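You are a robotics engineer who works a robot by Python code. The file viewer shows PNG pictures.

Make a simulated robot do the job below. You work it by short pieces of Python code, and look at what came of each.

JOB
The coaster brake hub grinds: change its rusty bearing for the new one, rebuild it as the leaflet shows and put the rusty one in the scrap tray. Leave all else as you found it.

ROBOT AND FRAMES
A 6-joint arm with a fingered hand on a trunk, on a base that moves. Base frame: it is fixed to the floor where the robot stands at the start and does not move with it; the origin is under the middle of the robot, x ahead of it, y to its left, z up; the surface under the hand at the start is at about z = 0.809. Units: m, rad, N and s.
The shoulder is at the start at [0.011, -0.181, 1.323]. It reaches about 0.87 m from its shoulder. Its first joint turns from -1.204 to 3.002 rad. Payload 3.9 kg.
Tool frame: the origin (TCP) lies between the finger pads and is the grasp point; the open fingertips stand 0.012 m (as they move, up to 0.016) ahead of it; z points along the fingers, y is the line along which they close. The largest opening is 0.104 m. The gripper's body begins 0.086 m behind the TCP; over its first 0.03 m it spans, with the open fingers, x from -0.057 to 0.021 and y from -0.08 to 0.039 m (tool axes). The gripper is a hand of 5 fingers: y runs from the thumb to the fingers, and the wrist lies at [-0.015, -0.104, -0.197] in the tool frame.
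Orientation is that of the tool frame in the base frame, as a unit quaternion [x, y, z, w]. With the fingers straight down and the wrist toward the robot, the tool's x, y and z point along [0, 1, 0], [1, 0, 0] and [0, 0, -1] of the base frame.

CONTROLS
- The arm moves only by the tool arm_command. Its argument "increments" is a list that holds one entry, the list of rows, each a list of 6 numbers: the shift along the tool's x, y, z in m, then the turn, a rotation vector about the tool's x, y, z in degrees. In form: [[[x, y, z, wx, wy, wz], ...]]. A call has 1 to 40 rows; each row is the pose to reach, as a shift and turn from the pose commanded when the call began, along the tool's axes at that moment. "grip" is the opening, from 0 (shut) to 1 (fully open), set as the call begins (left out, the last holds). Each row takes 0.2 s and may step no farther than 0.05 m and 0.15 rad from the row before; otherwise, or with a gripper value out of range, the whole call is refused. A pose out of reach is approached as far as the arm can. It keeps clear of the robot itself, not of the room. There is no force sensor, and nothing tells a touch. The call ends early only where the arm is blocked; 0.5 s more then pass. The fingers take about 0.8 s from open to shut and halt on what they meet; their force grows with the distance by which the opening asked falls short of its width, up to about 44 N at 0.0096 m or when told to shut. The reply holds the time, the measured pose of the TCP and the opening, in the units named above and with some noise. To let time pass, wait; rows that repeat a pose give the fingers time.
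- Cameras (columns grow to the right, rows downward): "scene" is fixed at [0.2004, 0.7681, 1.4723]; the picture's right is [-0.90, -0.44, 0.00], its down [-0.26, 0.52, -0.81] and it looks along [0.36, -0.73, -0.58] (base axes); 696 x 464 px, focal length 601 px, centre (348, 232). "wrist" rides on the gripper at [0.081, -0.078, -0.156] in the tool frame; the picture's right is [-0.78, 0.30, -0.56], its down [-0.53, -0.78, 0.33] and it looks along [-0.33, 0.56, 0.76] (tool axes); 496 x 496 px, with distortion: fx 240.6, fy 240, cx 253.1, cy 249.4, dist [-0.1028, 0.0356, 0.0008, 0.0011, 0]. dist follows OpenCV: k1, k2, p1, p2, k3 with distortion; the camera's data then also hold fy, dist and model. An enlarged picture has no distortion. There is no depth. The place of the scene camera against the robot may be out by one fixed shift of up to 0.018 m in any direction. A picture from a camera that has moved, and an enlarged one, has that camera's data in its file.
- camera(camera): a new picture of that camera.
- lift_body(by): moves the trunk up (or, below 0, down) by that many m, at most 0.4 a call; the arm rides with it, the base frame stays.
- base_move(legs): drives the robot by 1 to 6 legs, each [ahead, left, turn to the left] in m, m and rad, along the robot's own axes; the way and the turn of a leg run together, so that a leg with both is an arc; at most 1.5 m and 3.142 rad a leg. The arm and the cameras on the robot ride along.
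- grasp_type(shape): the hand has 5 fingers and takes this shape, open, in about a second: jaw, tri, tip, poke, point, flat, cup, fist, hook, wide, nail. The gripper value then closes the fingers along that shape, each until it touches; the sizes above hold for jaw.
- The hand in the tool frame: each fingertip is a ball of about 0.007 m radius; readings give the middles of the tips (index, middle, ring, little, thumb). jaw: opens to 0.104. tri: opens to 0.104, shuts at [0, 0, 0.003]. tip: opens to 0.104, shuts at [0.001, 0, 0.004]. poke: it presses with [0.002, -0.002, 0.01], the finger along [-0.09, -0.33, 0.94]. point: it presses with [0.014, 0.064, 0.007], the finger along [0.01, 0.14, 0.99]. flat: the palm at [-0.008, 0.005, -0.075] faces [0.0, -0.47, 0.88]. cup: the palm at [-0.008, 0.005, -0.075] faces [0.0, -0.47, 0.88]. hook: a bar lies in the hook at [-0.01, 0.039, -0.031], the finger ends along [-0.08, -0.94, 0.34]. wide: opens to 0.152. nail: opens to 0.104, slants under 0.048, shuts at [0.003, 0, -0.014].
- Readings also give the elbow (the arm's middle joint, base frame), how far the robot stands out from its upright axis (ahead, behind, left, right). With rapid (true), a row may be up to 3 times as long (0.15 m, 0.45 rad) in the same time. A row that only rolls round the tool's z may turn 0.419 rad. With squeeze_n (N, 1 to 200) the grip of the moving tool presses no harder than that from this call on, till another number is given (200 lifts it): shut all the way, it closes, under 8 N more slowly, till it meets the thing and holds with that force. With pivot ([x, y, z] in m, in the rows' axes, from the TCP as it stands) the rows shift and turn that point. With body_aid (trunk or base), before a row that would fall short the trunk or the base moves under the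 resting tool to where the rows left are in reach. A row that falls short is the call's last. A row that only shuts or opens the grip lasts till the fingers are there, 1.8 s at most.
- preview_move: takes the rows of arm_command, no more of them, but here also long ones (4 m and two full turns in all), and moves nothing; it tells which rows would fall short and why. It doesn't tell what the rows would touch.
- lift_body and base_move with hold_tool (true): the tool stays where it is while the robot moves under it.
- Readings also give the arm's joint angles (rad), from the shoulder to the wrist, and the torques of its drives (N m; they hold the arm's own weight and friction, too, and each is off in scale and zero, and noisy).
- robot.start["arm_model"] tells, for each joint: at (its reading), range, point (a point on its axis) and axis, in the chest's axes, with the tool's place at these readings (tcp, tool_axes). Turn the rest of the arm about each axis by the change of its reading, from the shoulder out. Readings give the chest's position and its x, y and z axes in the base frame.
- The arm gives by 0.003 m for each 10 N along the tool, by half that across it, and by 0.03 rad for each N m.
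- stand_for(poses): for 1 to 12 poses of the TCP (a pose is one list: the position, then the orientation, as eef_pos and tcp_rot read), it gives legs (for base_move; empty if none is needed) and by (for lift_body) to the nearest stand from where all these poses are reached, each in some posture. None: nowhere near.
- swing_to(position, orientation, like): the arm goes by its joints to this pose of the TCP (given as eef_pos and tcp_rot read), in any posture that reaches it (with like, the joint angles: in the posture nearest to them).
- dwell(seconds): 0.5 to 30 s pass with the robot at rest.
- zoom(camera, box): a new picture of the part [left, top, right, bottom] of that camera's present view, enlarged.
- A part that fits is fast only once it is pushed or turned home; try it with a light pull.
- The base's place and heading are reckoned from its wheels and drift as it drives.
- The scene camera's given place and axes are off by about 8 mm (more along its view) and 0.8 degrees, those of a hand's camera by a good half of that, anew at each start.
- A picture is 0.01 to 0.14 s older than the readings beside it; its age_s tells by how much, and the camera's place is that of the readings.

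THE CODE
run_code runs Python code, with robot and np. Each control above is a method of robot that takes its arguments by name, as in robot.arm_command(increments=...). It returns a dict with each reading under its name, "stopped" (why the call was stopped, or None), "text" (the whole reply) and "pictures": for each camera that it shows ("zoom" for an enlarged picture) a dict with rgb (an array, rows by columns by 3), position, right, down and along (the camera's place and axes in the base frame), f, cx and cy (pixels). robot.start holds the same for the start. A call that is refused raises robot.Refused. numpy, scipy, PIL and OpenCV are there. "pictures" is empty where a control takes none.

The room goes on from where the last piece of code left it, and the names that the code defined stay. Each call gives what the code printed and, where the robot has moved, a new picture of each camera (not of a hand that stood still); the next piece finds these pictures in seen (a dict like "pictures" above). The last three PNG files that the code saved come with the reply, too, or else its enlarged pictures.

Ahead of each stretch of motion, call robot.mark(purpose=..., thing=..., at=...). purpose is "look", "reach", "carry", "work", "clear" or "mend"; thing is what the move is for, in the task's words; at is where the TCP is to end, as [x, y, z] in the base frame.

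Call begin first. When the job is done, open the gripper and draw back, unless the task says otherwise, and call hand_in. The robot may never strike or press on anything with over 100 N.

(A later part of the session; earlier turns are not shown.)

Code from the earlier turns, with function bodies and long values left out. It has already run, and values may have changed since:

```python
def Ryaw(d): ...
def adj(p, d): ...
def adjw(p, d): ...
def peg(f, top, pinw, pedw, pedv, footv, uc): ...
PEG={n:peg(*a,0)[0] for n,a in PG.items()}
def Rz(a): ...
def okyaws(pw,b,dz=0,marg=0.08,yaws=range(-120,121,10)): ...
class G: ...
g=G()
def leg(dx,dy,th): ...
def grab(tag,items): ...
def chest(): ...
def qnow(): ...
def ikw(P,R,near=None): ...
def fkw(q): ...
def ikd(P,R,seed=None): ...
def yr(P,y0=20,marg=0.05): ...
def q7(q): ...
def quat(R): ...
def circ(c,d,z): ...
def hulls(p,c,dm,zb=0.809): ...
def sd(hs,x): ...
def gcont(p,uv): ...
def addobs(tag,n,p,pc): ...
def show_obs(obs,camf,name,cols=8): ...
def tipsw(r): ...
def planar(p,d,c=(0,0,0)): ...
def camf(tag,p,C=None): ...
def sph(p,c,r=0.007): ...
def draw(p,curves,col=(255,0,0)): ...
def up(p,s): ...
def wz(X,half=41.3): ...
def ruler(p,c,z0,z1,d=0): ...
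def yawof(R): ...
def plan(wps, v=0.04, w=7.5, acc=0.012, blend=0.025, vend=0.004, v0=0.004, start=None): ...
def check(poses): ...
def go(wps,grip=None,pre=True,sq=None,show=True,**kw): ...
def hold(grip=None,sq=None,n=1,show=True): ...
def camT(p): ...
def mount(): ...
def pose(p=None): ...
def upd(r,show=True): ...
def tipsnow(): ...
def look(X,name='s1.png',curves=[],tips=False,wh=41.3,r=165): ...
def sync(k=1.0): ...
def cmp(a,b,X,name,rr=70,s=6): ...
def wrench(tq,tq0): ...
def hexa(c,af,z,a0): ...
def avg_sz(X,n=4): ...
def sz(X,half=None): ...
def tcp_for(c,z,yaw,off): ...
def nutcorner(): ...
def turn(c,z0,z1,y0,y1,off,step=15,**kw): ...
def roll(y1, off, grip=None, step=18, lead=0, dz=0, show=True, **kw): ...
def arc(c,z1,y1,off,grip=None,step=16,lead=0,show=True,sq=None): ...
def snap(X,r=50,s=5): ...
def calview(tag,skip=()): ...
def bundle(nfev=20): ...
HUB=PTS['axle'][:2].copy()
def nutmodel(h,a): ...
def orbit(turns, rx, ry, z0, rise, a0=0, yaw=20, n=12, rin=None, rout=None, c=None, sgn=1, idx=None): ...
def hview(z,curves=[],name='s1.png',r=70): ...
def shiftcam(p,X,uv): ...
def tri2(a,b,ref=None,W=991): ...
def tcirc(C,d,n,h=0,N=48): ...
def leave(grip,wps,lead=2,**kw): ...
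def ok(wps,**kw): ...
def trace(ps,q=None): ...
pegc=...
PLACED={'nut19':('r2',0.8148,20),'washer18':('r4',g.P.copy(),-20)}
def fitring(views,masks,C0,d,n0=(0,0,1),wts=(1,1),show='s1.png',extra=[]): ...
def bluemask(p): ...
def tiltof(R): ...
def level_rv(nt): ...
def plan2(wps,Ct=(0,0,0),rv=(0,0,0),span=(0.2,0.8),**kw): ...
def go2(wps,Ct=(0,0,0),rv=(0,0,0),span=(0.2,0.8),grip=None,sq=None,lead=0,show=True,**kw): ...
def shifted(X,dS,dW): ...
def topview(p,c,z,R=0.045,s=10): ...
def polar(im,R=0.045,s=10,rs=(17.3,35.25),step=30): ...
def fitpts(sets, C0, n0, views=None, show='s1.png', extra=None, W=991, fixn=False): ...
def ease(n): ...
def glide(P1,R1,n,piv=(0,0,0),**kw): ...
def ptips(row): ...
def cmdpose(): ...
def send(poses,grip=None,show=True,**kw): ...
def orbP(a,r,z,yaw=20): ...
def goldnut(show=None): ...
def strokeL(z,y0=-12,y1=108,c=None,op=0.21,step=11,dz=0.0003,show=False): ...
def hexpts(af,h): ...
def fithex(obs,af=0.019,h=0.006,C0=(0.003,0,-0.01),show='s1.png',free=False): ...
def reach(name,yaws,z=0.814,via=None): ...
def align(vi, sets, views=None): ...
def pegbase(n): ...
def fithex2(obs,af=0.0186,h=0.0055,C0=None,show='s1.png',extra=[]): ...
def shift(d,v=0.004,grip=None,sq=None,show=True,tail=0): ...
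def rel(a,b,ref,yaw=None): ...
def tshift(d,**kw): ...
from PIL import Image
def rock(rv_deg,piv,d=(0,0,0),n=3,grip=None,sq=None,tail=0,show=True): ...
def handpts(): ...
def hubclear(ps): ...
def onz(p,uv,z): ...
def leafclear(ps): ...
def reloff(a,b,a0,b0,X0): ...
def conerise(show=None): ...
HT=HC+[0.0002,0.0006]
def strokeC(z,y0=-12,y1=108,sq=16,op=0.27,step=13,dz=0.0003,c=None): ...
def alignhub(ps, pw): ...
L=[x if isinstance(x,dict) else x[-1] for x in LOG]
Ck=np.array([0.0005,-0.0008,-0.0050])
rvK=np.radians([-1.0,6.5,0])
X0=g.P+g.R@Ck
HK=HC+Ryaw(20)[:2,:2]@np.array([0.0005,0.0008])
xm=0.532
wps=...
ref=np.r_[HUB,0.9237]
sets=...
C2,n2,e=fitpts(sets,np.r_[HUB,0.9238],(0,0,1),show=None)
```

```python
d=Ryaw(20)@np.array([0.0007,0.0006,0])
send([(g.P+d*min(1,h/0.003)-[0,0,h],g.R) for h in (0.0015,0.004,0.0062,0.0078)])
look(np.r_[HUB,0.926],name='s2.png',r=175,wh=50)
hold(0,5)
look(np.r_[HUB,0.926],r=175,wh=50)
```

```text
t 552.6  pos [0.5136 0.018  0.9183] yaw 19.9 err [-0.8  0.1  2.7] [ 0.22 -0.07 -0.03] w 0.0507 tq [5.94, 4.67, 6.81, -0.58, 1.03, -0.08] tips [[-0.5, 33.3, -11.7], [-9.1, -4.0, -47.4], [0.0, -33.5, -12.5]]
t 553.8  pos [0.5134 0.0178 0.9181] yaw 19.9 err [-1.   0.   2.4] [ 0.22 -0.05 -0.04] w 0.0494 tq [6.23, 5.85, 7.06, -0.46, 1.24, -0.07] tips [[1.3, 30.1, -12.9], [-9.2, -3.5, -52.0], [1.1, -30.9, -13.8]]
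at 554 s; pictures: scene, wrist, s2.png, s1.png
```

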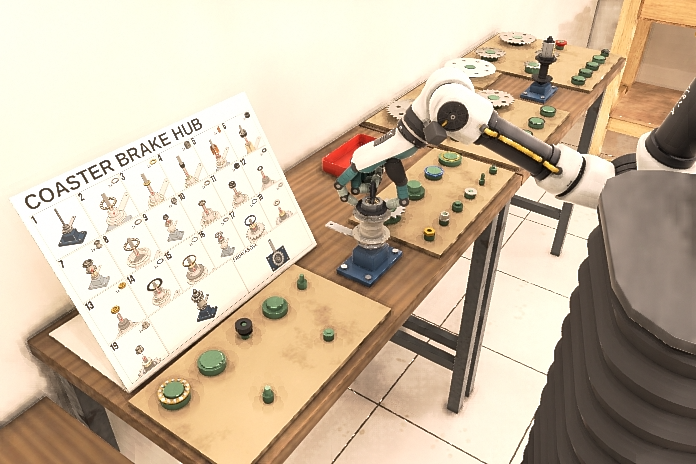

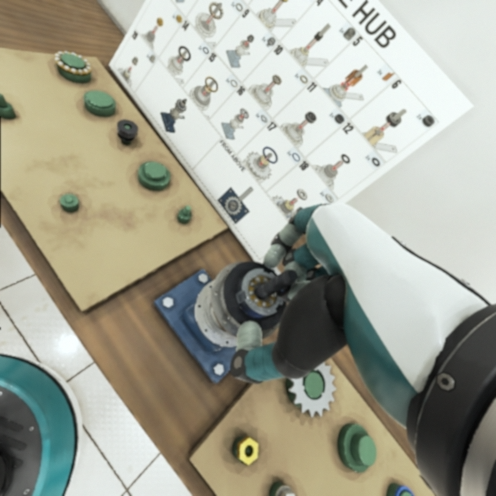

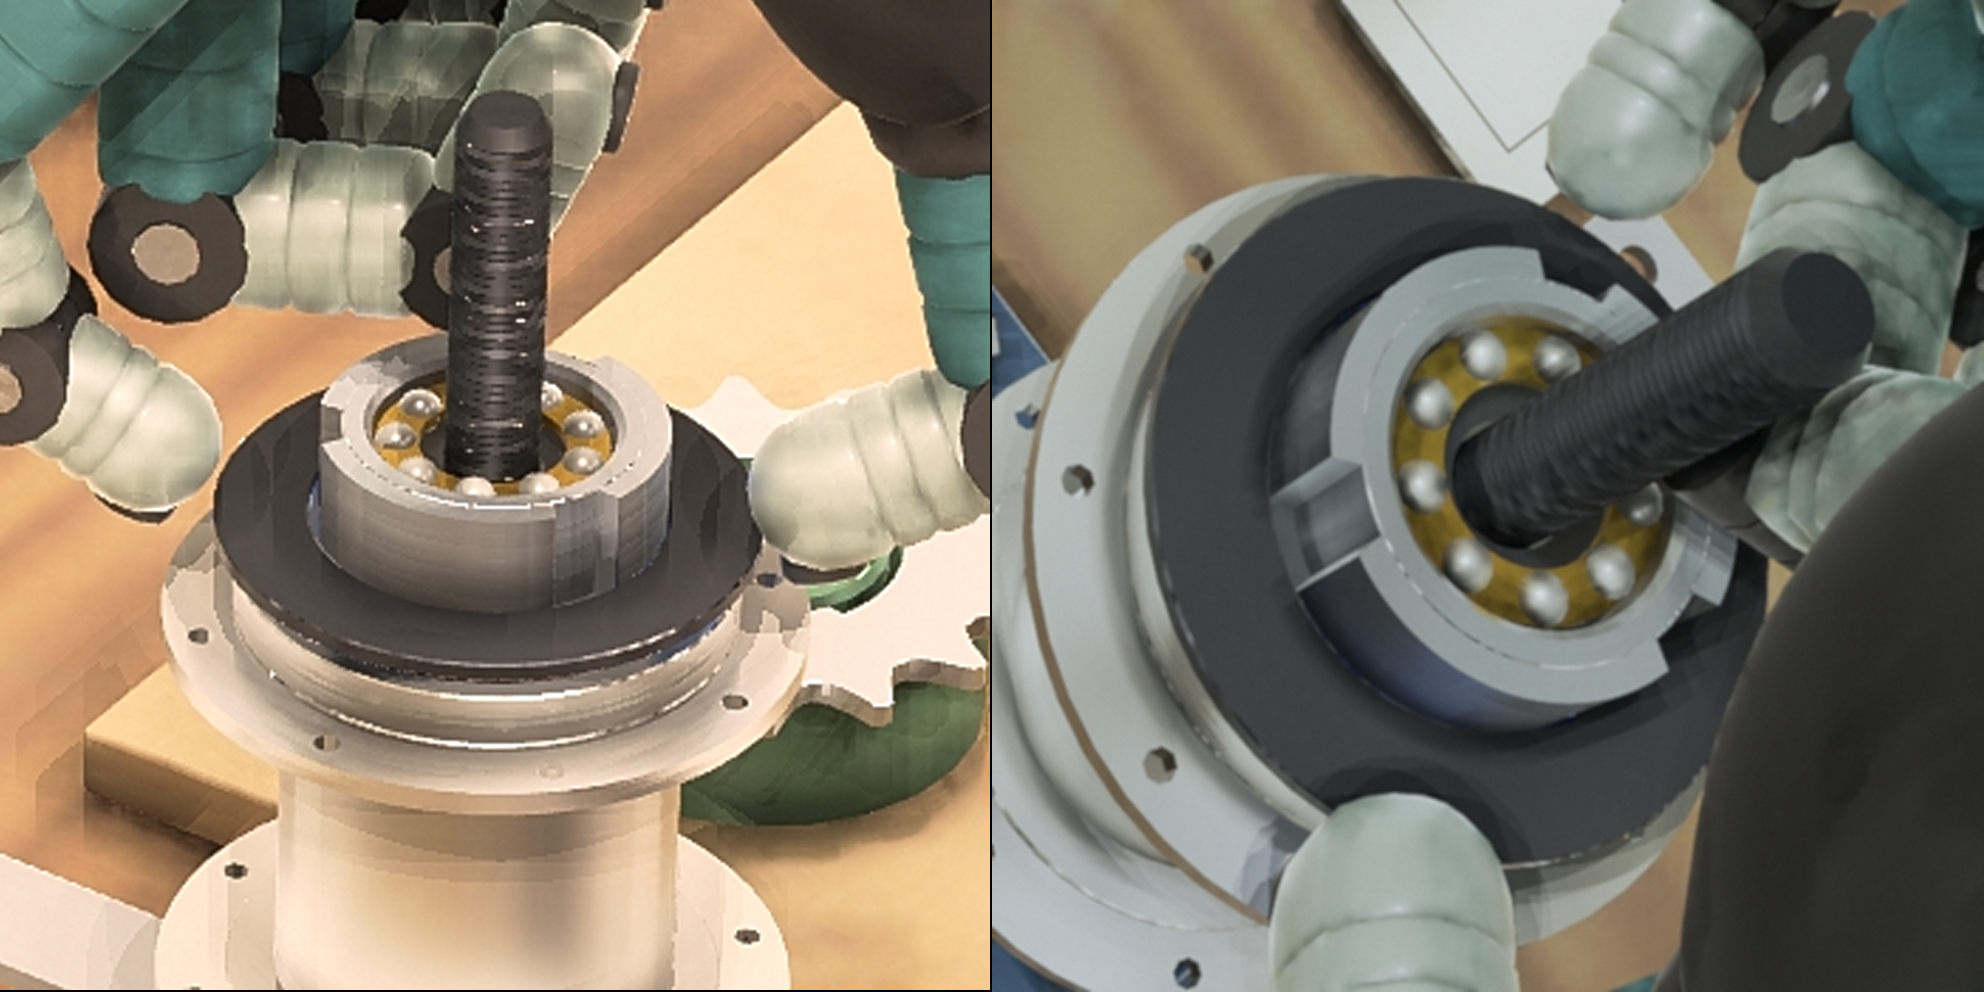

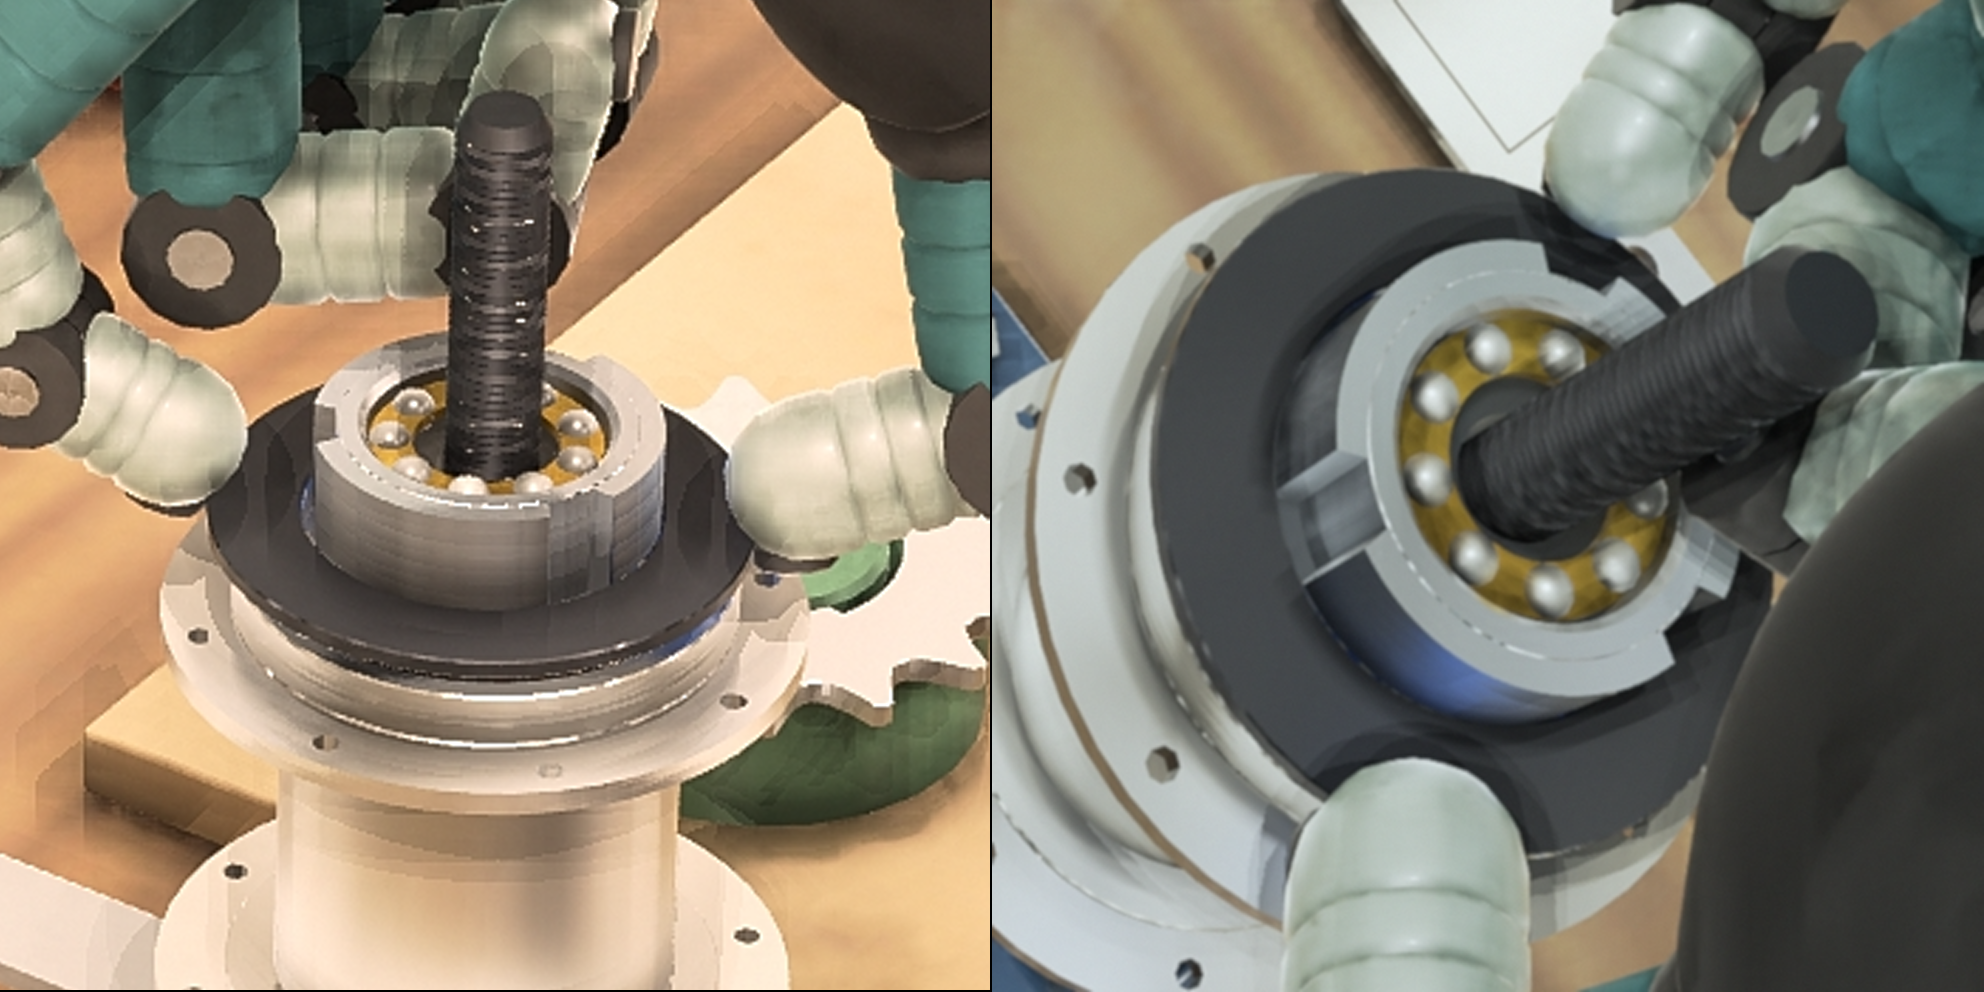

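```python
robot.mark(purpose="carry",thing="dust cap",at=[float(PEG['R2'][0]),float(PEG['R2'][1]),0.815])
d=Ryaw(20)@np.array([-0.0002,-0.0008,0])
r=send([(g.P+d*min(1,h/0.002)+[0,0,h],g.R) for h in (0.0015,0.0035,0.006,0.009,0.012,0.016)])
look(np.r_[HUB,0.934],name='s2.png',r=175,wh=50)
```

```text
t 555.4  pos [0.5133 0.0179 0.9328] yaw 20.0 err [-0.4  0.5  1.1] [ 0.12 -0.03  0.08] w 0.0494 tq [6.53, 7.02, 7.97, -0.41, 0.82, -0.04] tips [[0.3, 31.0, -13.0], [-8.3, -3.3, -56.9], [0.3, -31.1, -14.5]]
at 555 s; pictures: scene, wrist, s2.png
```

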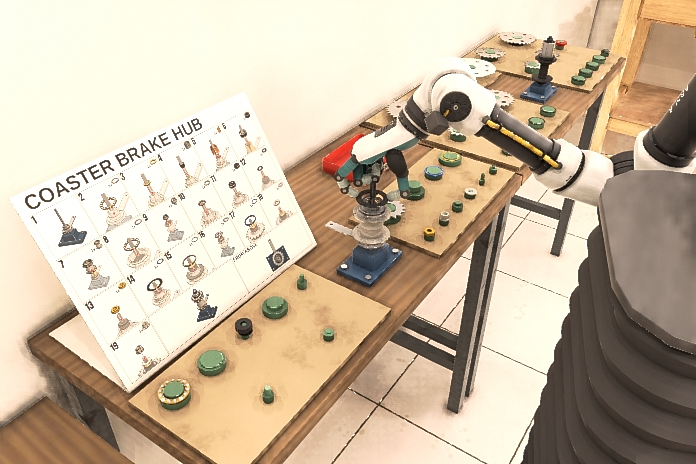

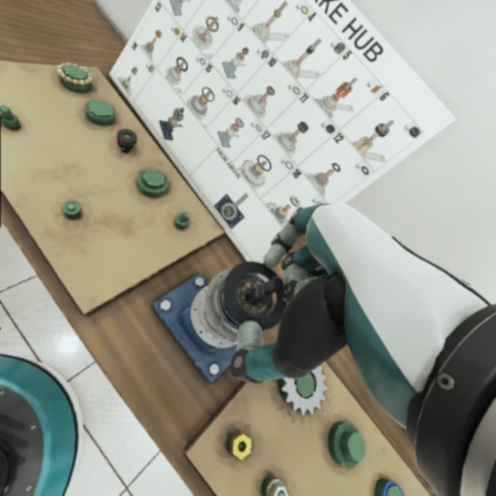

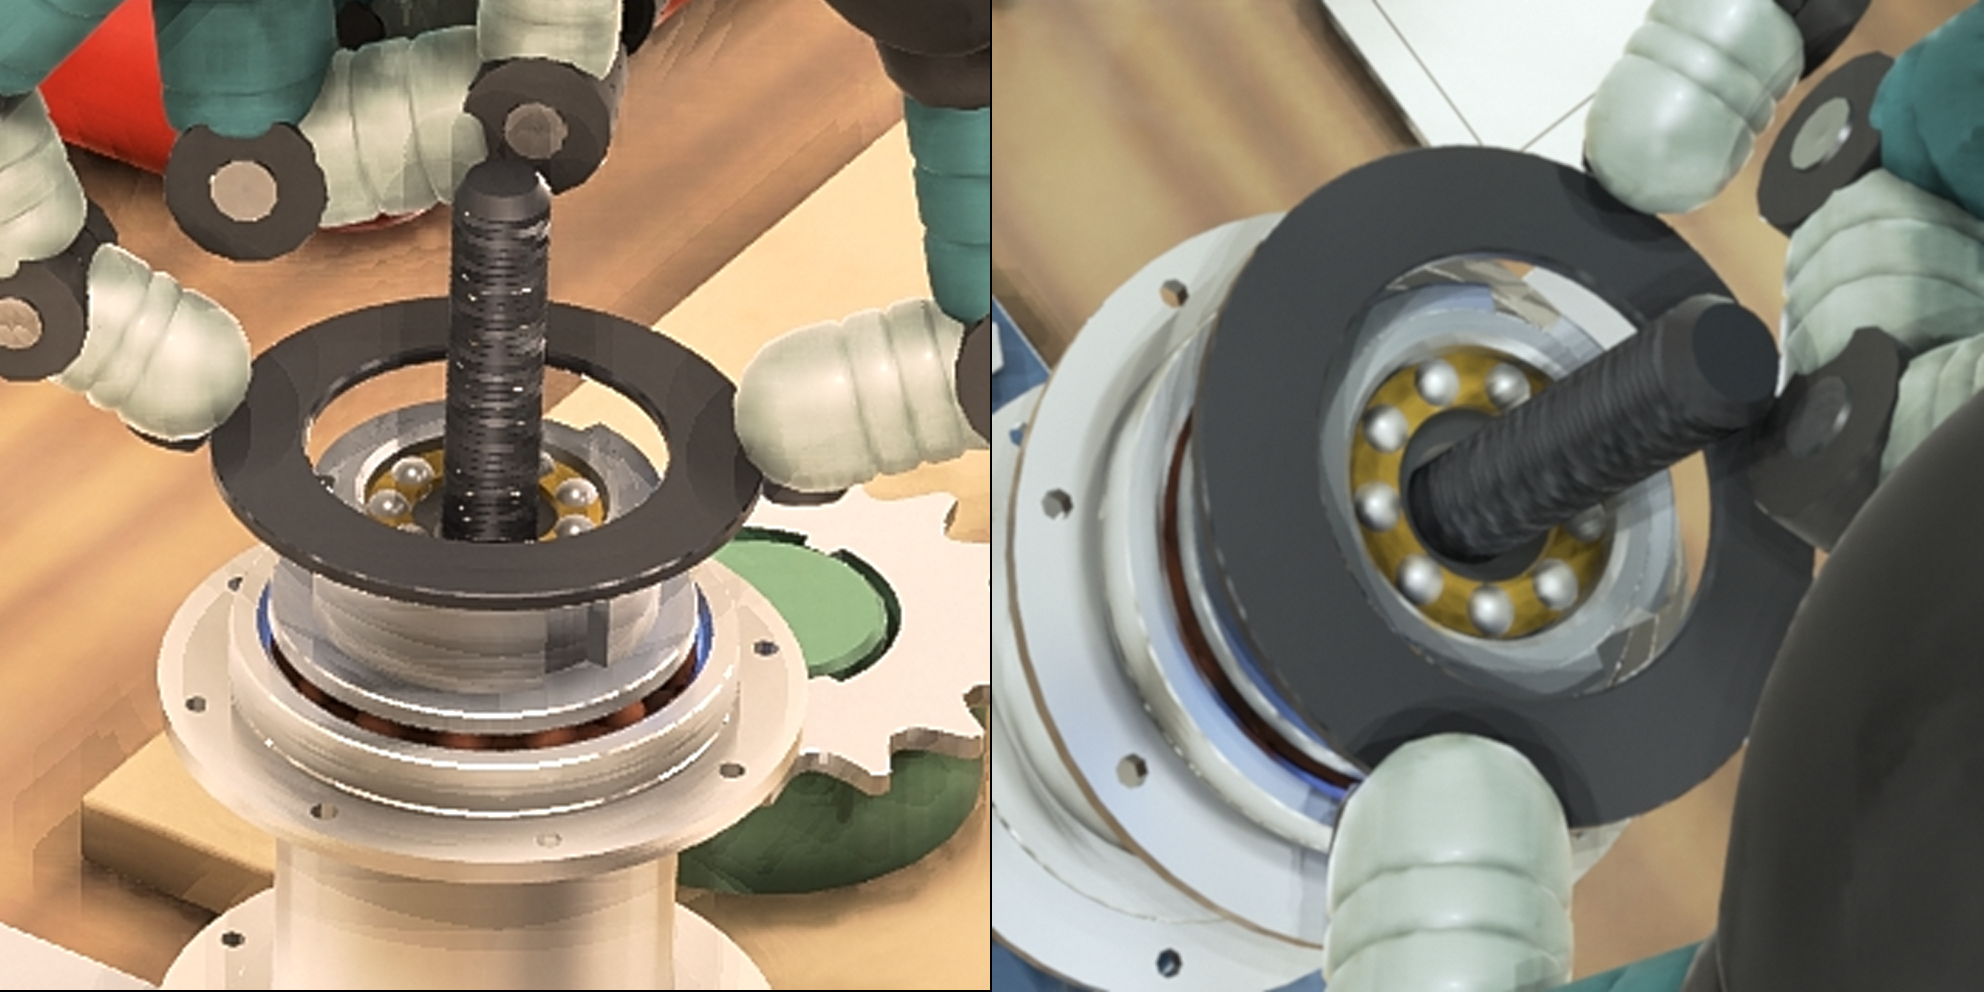

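```python
sets=[(0,0.0538,0,[(212,432),(235,497),(330,567),(490,597),(640,582),(735,522),(762,465),(260,355),(400,302),(560,302),(700,360)]),
      (1,0.0538,0,[(1203,450),(1225,335),(1320,205),(1460,145),(1575,170),(1235,595),(1320,735),(1600,826),(1720,765),(1812,570),(1710,275)])]
C,n,e=fitpts(sets,np.r_[HUB,0.939],(0,0,1),show=None);Ccap=(C-g.mP)@g.mR;ncap=n@g.mR;print(Ccap*1e3,n,ncap,e,np.degrees(level_rv(ncap)),np.degrees(tiltof(g.R)))
pg=PEG['R2'];rvK2=level_rv(ncap);X0=g.P+g.R@Ccap
wps=[(X0[0],X0[1],0.992,20,0.015),(0.528,-0.075,0.995,10),(pg[0]+0.006,pg[1]+0.012,0.895,0),(pg[0],pg[1],0.841,0,0.015)]
ps=plan2(wps,Ccap,rvK2,v=0.04,blend=0.012);ps2=plan2(wps+[(pg[0],pg[1],0.821,0)],Ccap,rvK2,v=0.04,blend=0.012)
print(len(ps),check(ps2),trace(ps2)[:3])
if not check(ps2):
    go2(wps,Ccap,rvK2,v=0.04,blend=0.012)
    look(np.r_[pg[:2],0.833],curves=pegc('R2'),r=145,wh=50)
```

```text
[-0.8787 -0.238  -6.2814] [-0.0143 -0.0023  0.9999] [ 0.1178  0.0044 -0.993 ] 0.346945963342735 [-0.2515  6.7626  0.    ] [-0.9968  6.5005 -0.0566]
16 None (np.float64(9.905607285562657e-05), np.float64(0.15562958631122192), np.float64(0.7554263392587587))
t 559.0  pos [ 0.5254 -0.2203  0.8347] yaw 0.0 err [-0.9  0.1 -0.2] [ 0.21 -0.23  0.04] w 0.0495 tq [4.25, 17.35, 5.39, -0.9, 1.04, -0.13] tips [[1.6, 29.5, -13.1], [-8.3, -3.3, -56.9], [1.3, -30.5, -13.3]]
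at 559 s; pictures: scene, wrist, s1.png
```

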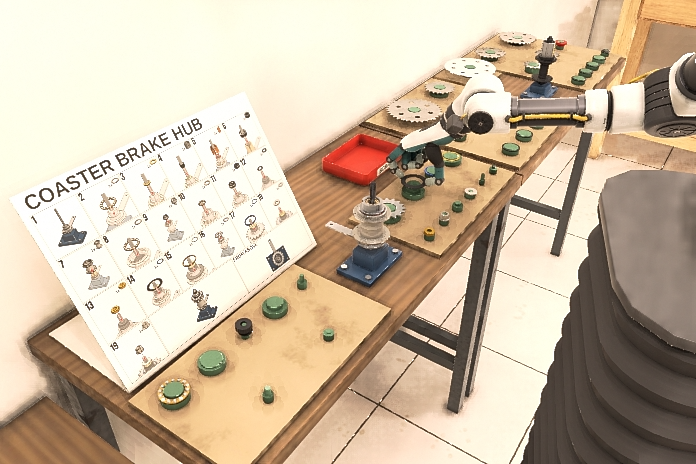

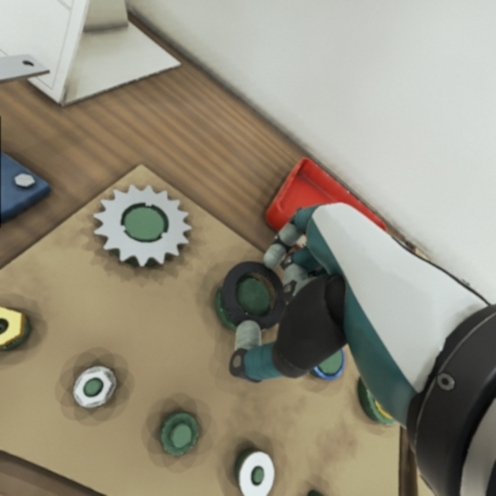

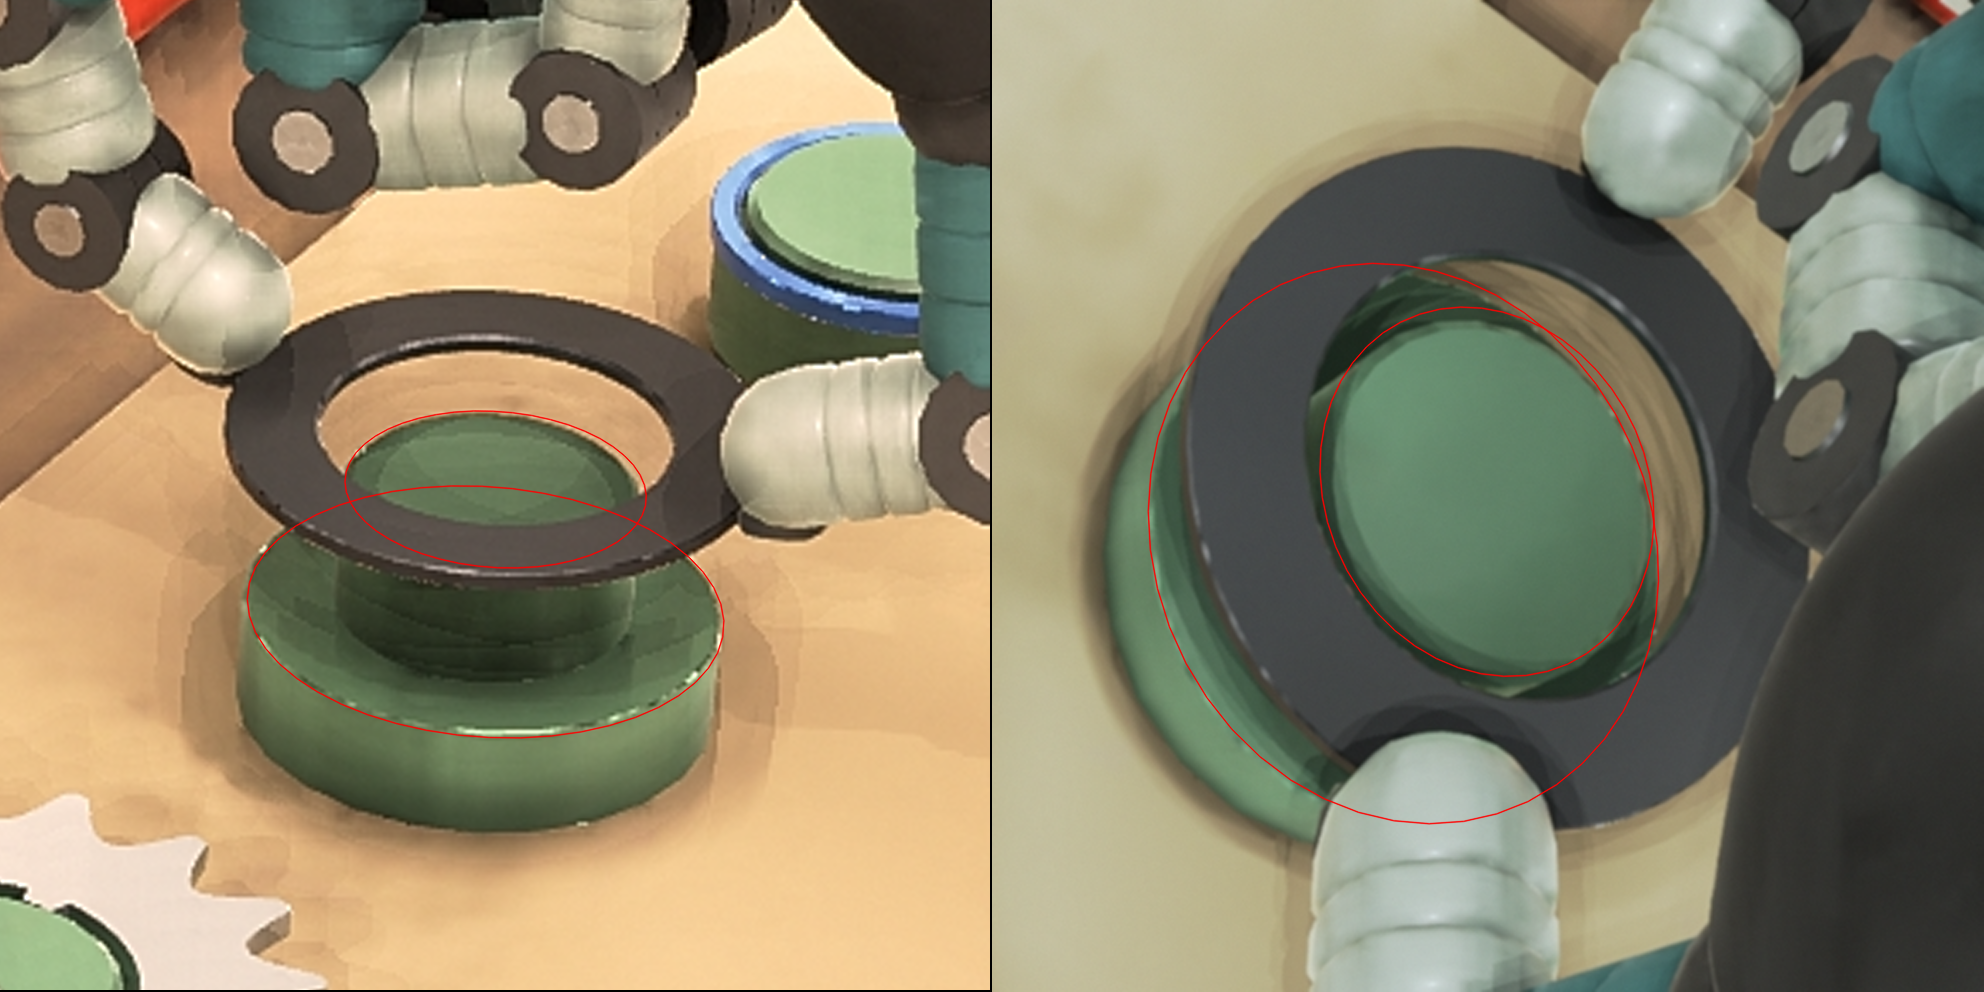

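```python
shift([0.0,-0.0002,-0.0198],0.004)
PLACED['cap14']=('R2',g.P.copy(),0,g.R.copy())
robot.mark(purpose="clear",thing="dust cap",at=[float(pg[0]),float(pg[1]),0.87])
hold(0.505)
look(np.r_[pg[:2],0.826],r=155,wh=50)
```

```text
t 560.2  pos [ 0.5243 -0.2199  0.8164] yaw 0.0 err [-2.   0.7  1.4] [ 0.19 -0.1   0.04] w 0.0495 tq [4.67, 17.49, 5.12, -0.75, 1.0, -0.08] tips [[1.6, 29.5, -13.1], [-8.3, -3.3, -56.9], [1.3, -30.5, -13.3]]
t 561.0  pos [ 0.5244 -0.2199  0.8167] yaw 0.0 err [-1.9  0.7  1.6] [ 0.18 -0.12  0.02] w 0.0521 tq [4.22, 18.33, 5.57, -0.76, 0.84, -0.11] tips [[1.6, 32.2, -10.9], [-8.3, -3.3, -56.9], [0.3, -32.1, -11.3]]
at 561 s; pictures: scene, wrist, s1.png
```

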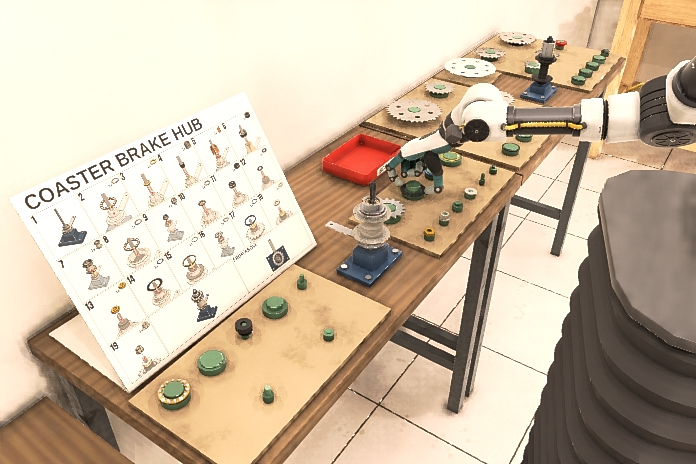

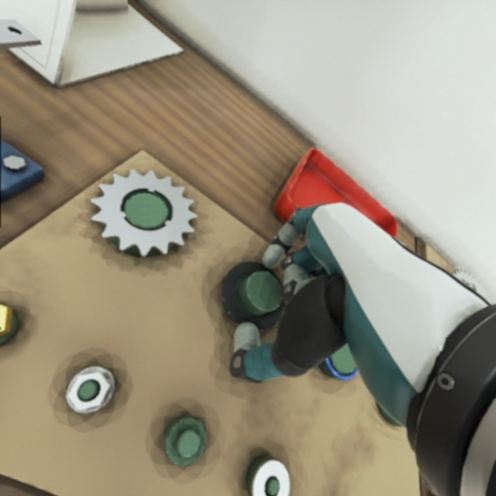

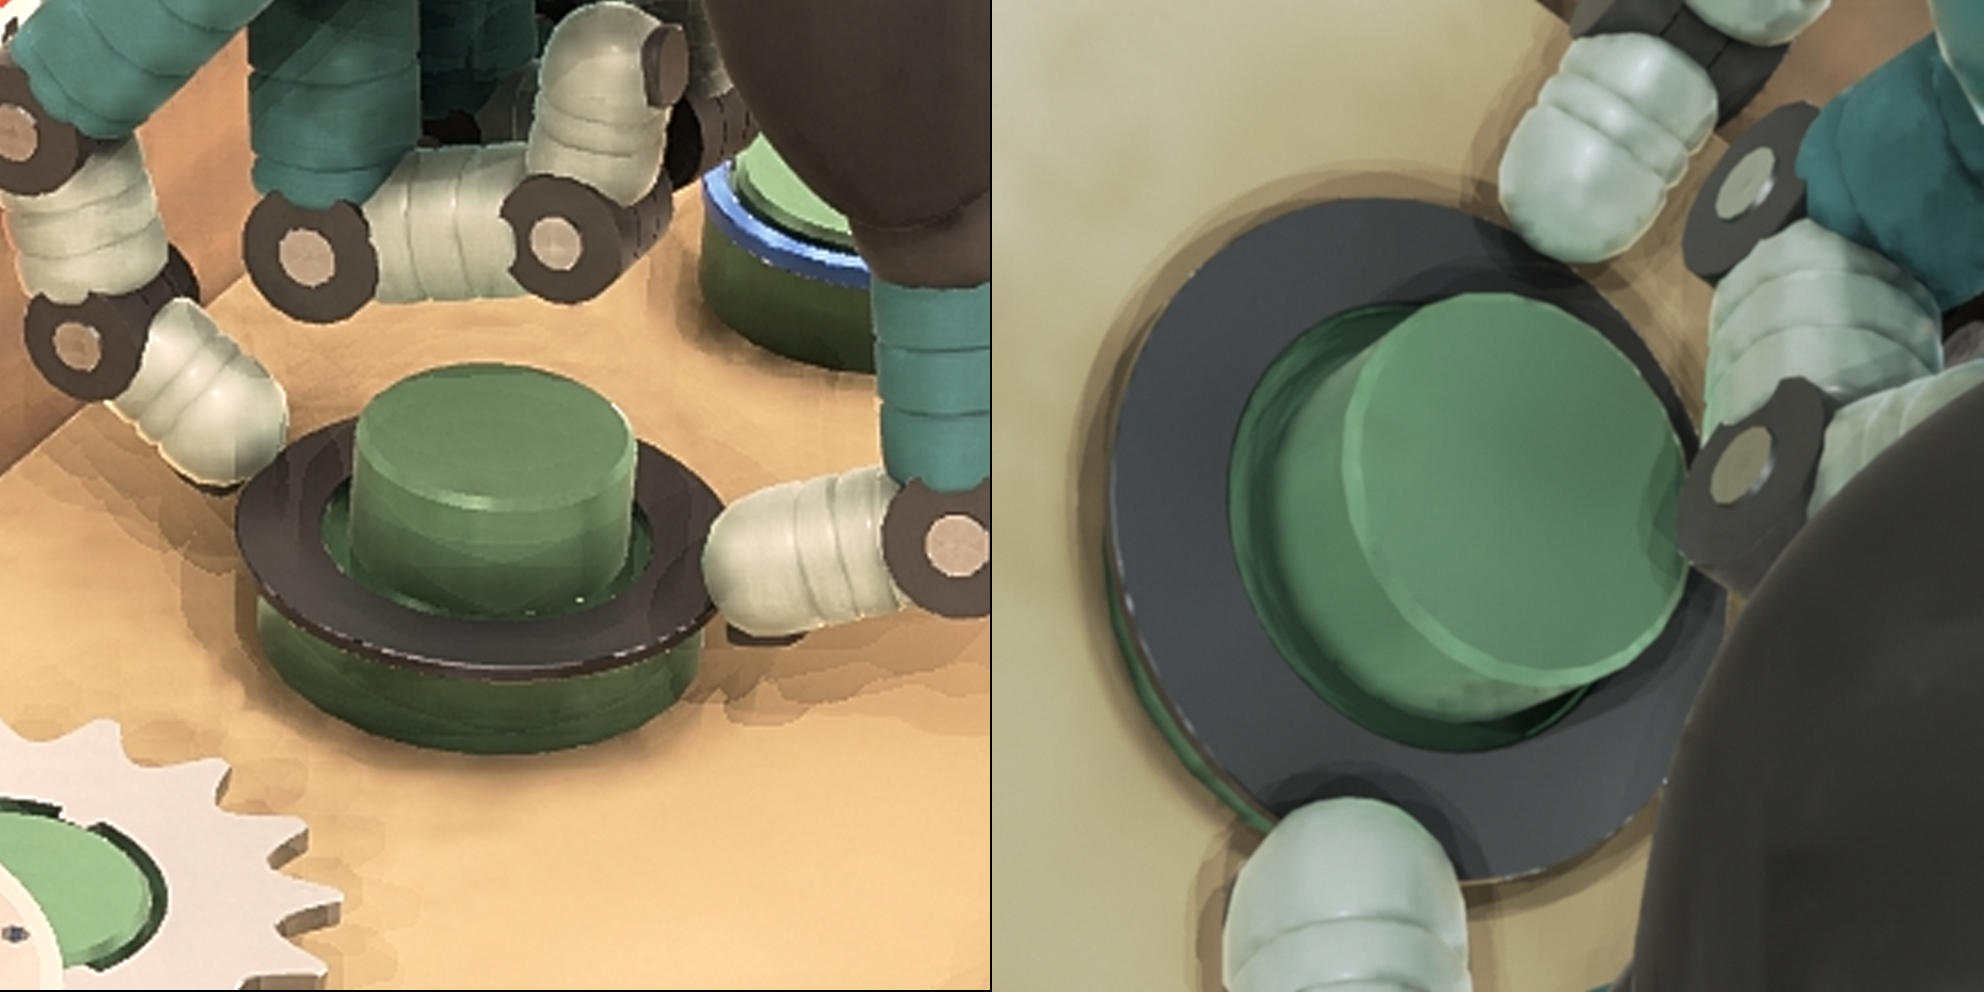

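```python
im=Image.open('/workdir/runs/start0/rect.png');print(im.size);im.resize((1600,int(1600*im.size[1]/im.size[0]))).save('s1.png')
```

```text
(2100, 1700)
at 561 s; pictures: s1.png
```

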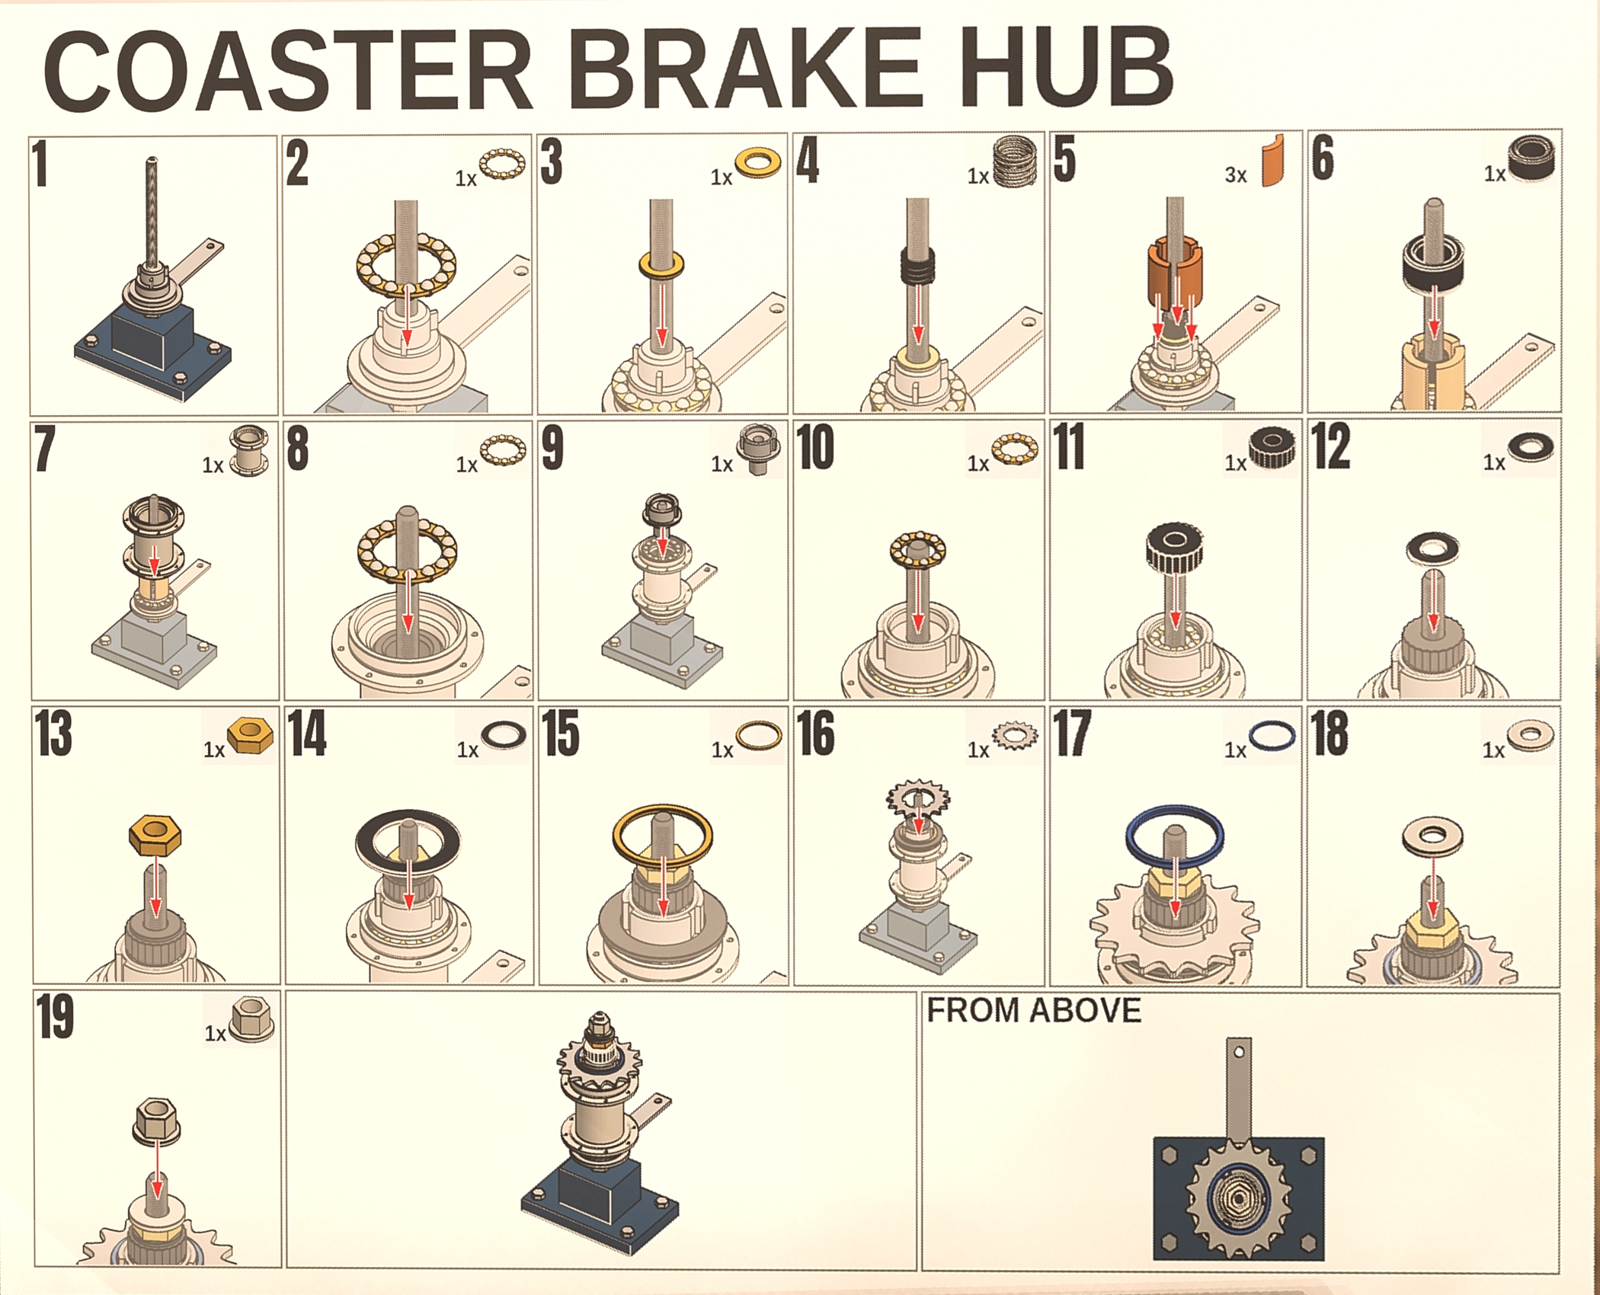

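```python
TOFF2=np.array([-0.0004,0.0009])
Pd=tcp_for(HT,0.9338,20,TOFF2)
robot.mark(purpose="reach",thing="driver",at=[float(x) for x in Pd])
wps=[(g.P[0]+0.001,g.P[1]+0.001,0.885,0),(0.528,-0.075,0.995,10),(Pd[0],Pd[1],0.990,20)]
ps=plan2(wps,(0,0,0),(0,0,0),(0.2,0.8),v=0.045);print(len(ps),check(ps),hubclear(ps))
go2(wps,(0,0,0),(0,0,0),(0.2,0.8),v=0.045)
upd(robot.grasp_type(shape='tri'))
go([(*Pd,20,0.012)],grip=0.40)
look(np.r_[HUB,0.928],r=175,wh=50,tips=True)
for y in (0,10,20,30):
    p=PEG['L1'];ps=plan([(Pd[0],Pd[1],1.02,20),(0.56,0.09,1.02,(y+20)/2),(p[0],p[1],0.95,y),(p[0],p[1],0.855,y)],v=0.05,w=10)
    c=check(ps);print(y,hubclear(ps[-4:]),leafclear(ps),'ok' if not c else str(c)[:90])
```

```text
11 None 73
t 563.7  pos [0.513  0.0171 0.9918] yaw 19.8 err [1.1 0.6 1.8] [ 0.16 -0.01 -0.24] w 0.0528 tq [7.36, 3.63, 7.15, -0.55, 0.82, -0.12] tips [[-0.2, 33.2, -10.0], [-9.1, -3.5, -46.9], [0.9, -33.5, -11.7]]
t 564.6  pos [0.5129 0.0177 0.9919] yaw 19.7 err [0.9 1.1 1.9] [ 0.23  0.01 -0.26] w 0.0952 tq [7.12, 4.67, 6.38, -0.45, 0.88, -0.1] tips [[8.0, 58.7, 2.4], [-9.3, 54.6, 3.7], [1.0, -59.3, 2.2]]
t 567.1  pos [0.5099 0.0165 0.9356] yaw 19.8 err [-2.  -0.   1.8] [ 0.27  0.08 -0.16] w 0.0409 tq [6.05, 4.87, 7.34, -0.63, 0.93, -0.06] tips [[9.2, 26.9, 4.5], [-9.0, 27.2, 4.3], [0.1, -27.6, 3.3]]
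0 31 32 row 6, 7, 8, 9, 10, 11 (row 6: the arm would meet the robot's body; short by 0.017 m and 0
10 21 25 row 7, 8, 9, 10, 11 (row 7: the arm would meet the robot's body; short by 0.043 m and 0.03
20 17 21 row 8, 9, 10, 11 (row 8: the arm would meet the robot's body; short by 0.039 m and 0.0 rad
30 18 18 ok
at 567 s; pictures: scene, wrist, s1.png
```

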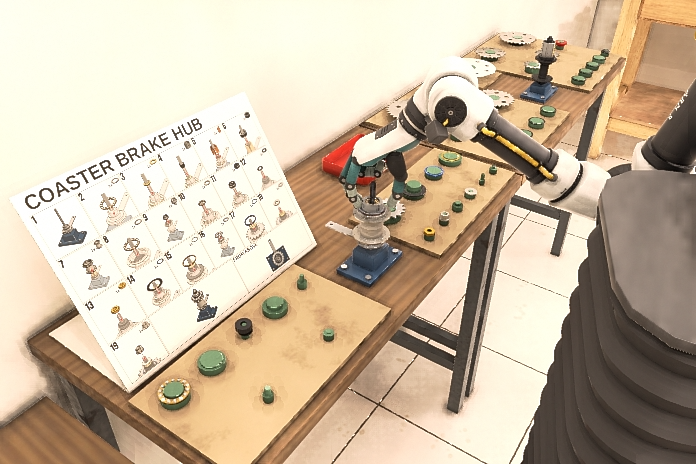

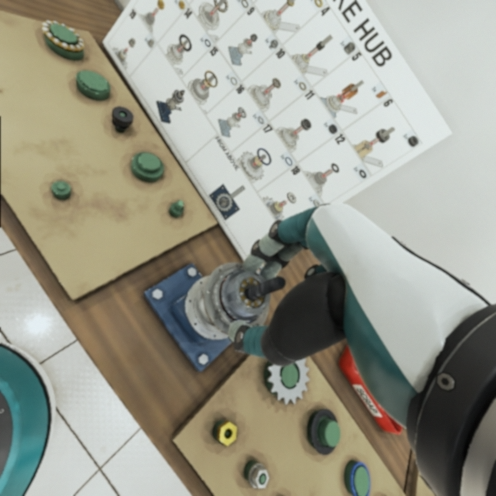

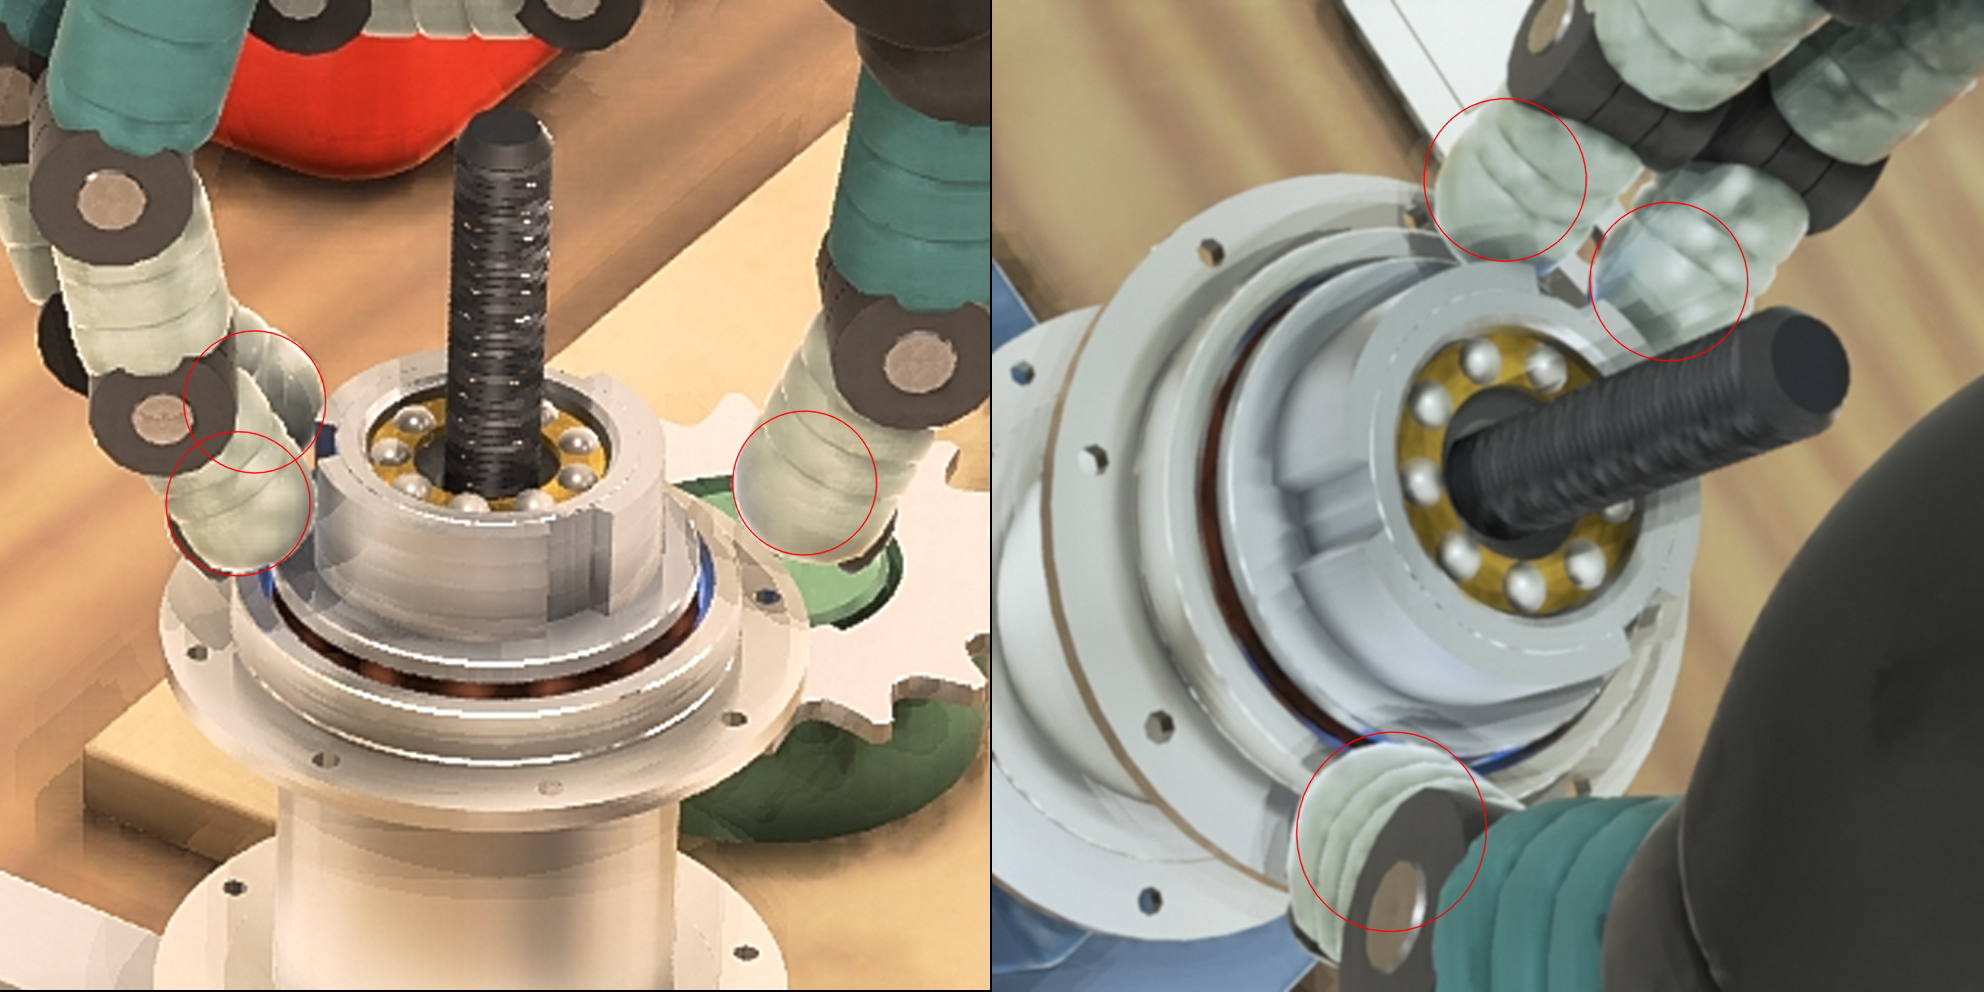

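```python
tshift([-0.3,1.3,1.5],grip=0,sq=12,v=0.001,tail=1)
look(np.r_[HUB,0.928],name='s2.png',r=175,wh=50)
robot.mark(purpose="carry",thing="driver",at=[float(PEG['L1'][0]),float(PEG['L1'][1]),0.858])
send([(g.P+[0,0,h],g.R) for h in (0.001,0.003,0.006,0.010,0.015,0.021,0.028,0.035)])
look(np.r_[HUB,0.938],r=175,wh=50)
```

```text
t 568.8  pos [0.5117 0.0174 0.9344] yaw 19.8 err [-1.5  0.7  2.1] [ 0.31 -0.03 -0.2 ] w 0.03 tq [6.21, 5.2, 6.63, -0.54, 0.59, -0.13] tips [[9.1, 22.0, 4.6], [-8.5, 23.4, 4.0], [-0.5, -20.0, 2.5]]
t 570.8  pos [0.5118 0.0159 0.969 ] yaw 19.7 err [-1.5 -0.8  1.7] [ 0.22 -0.05 -0.29] w 0.0272 tq [7.47, 5.14, 7.34, -0.5, 1.01, -0.04] tips [[8.4, 20.8, 4.0], [-9.1, 21.5, 3.3], [-0.5, -20.0, 2.5]]
at 571 s; pictures: scene, wrist, s2.png, s1.png
```

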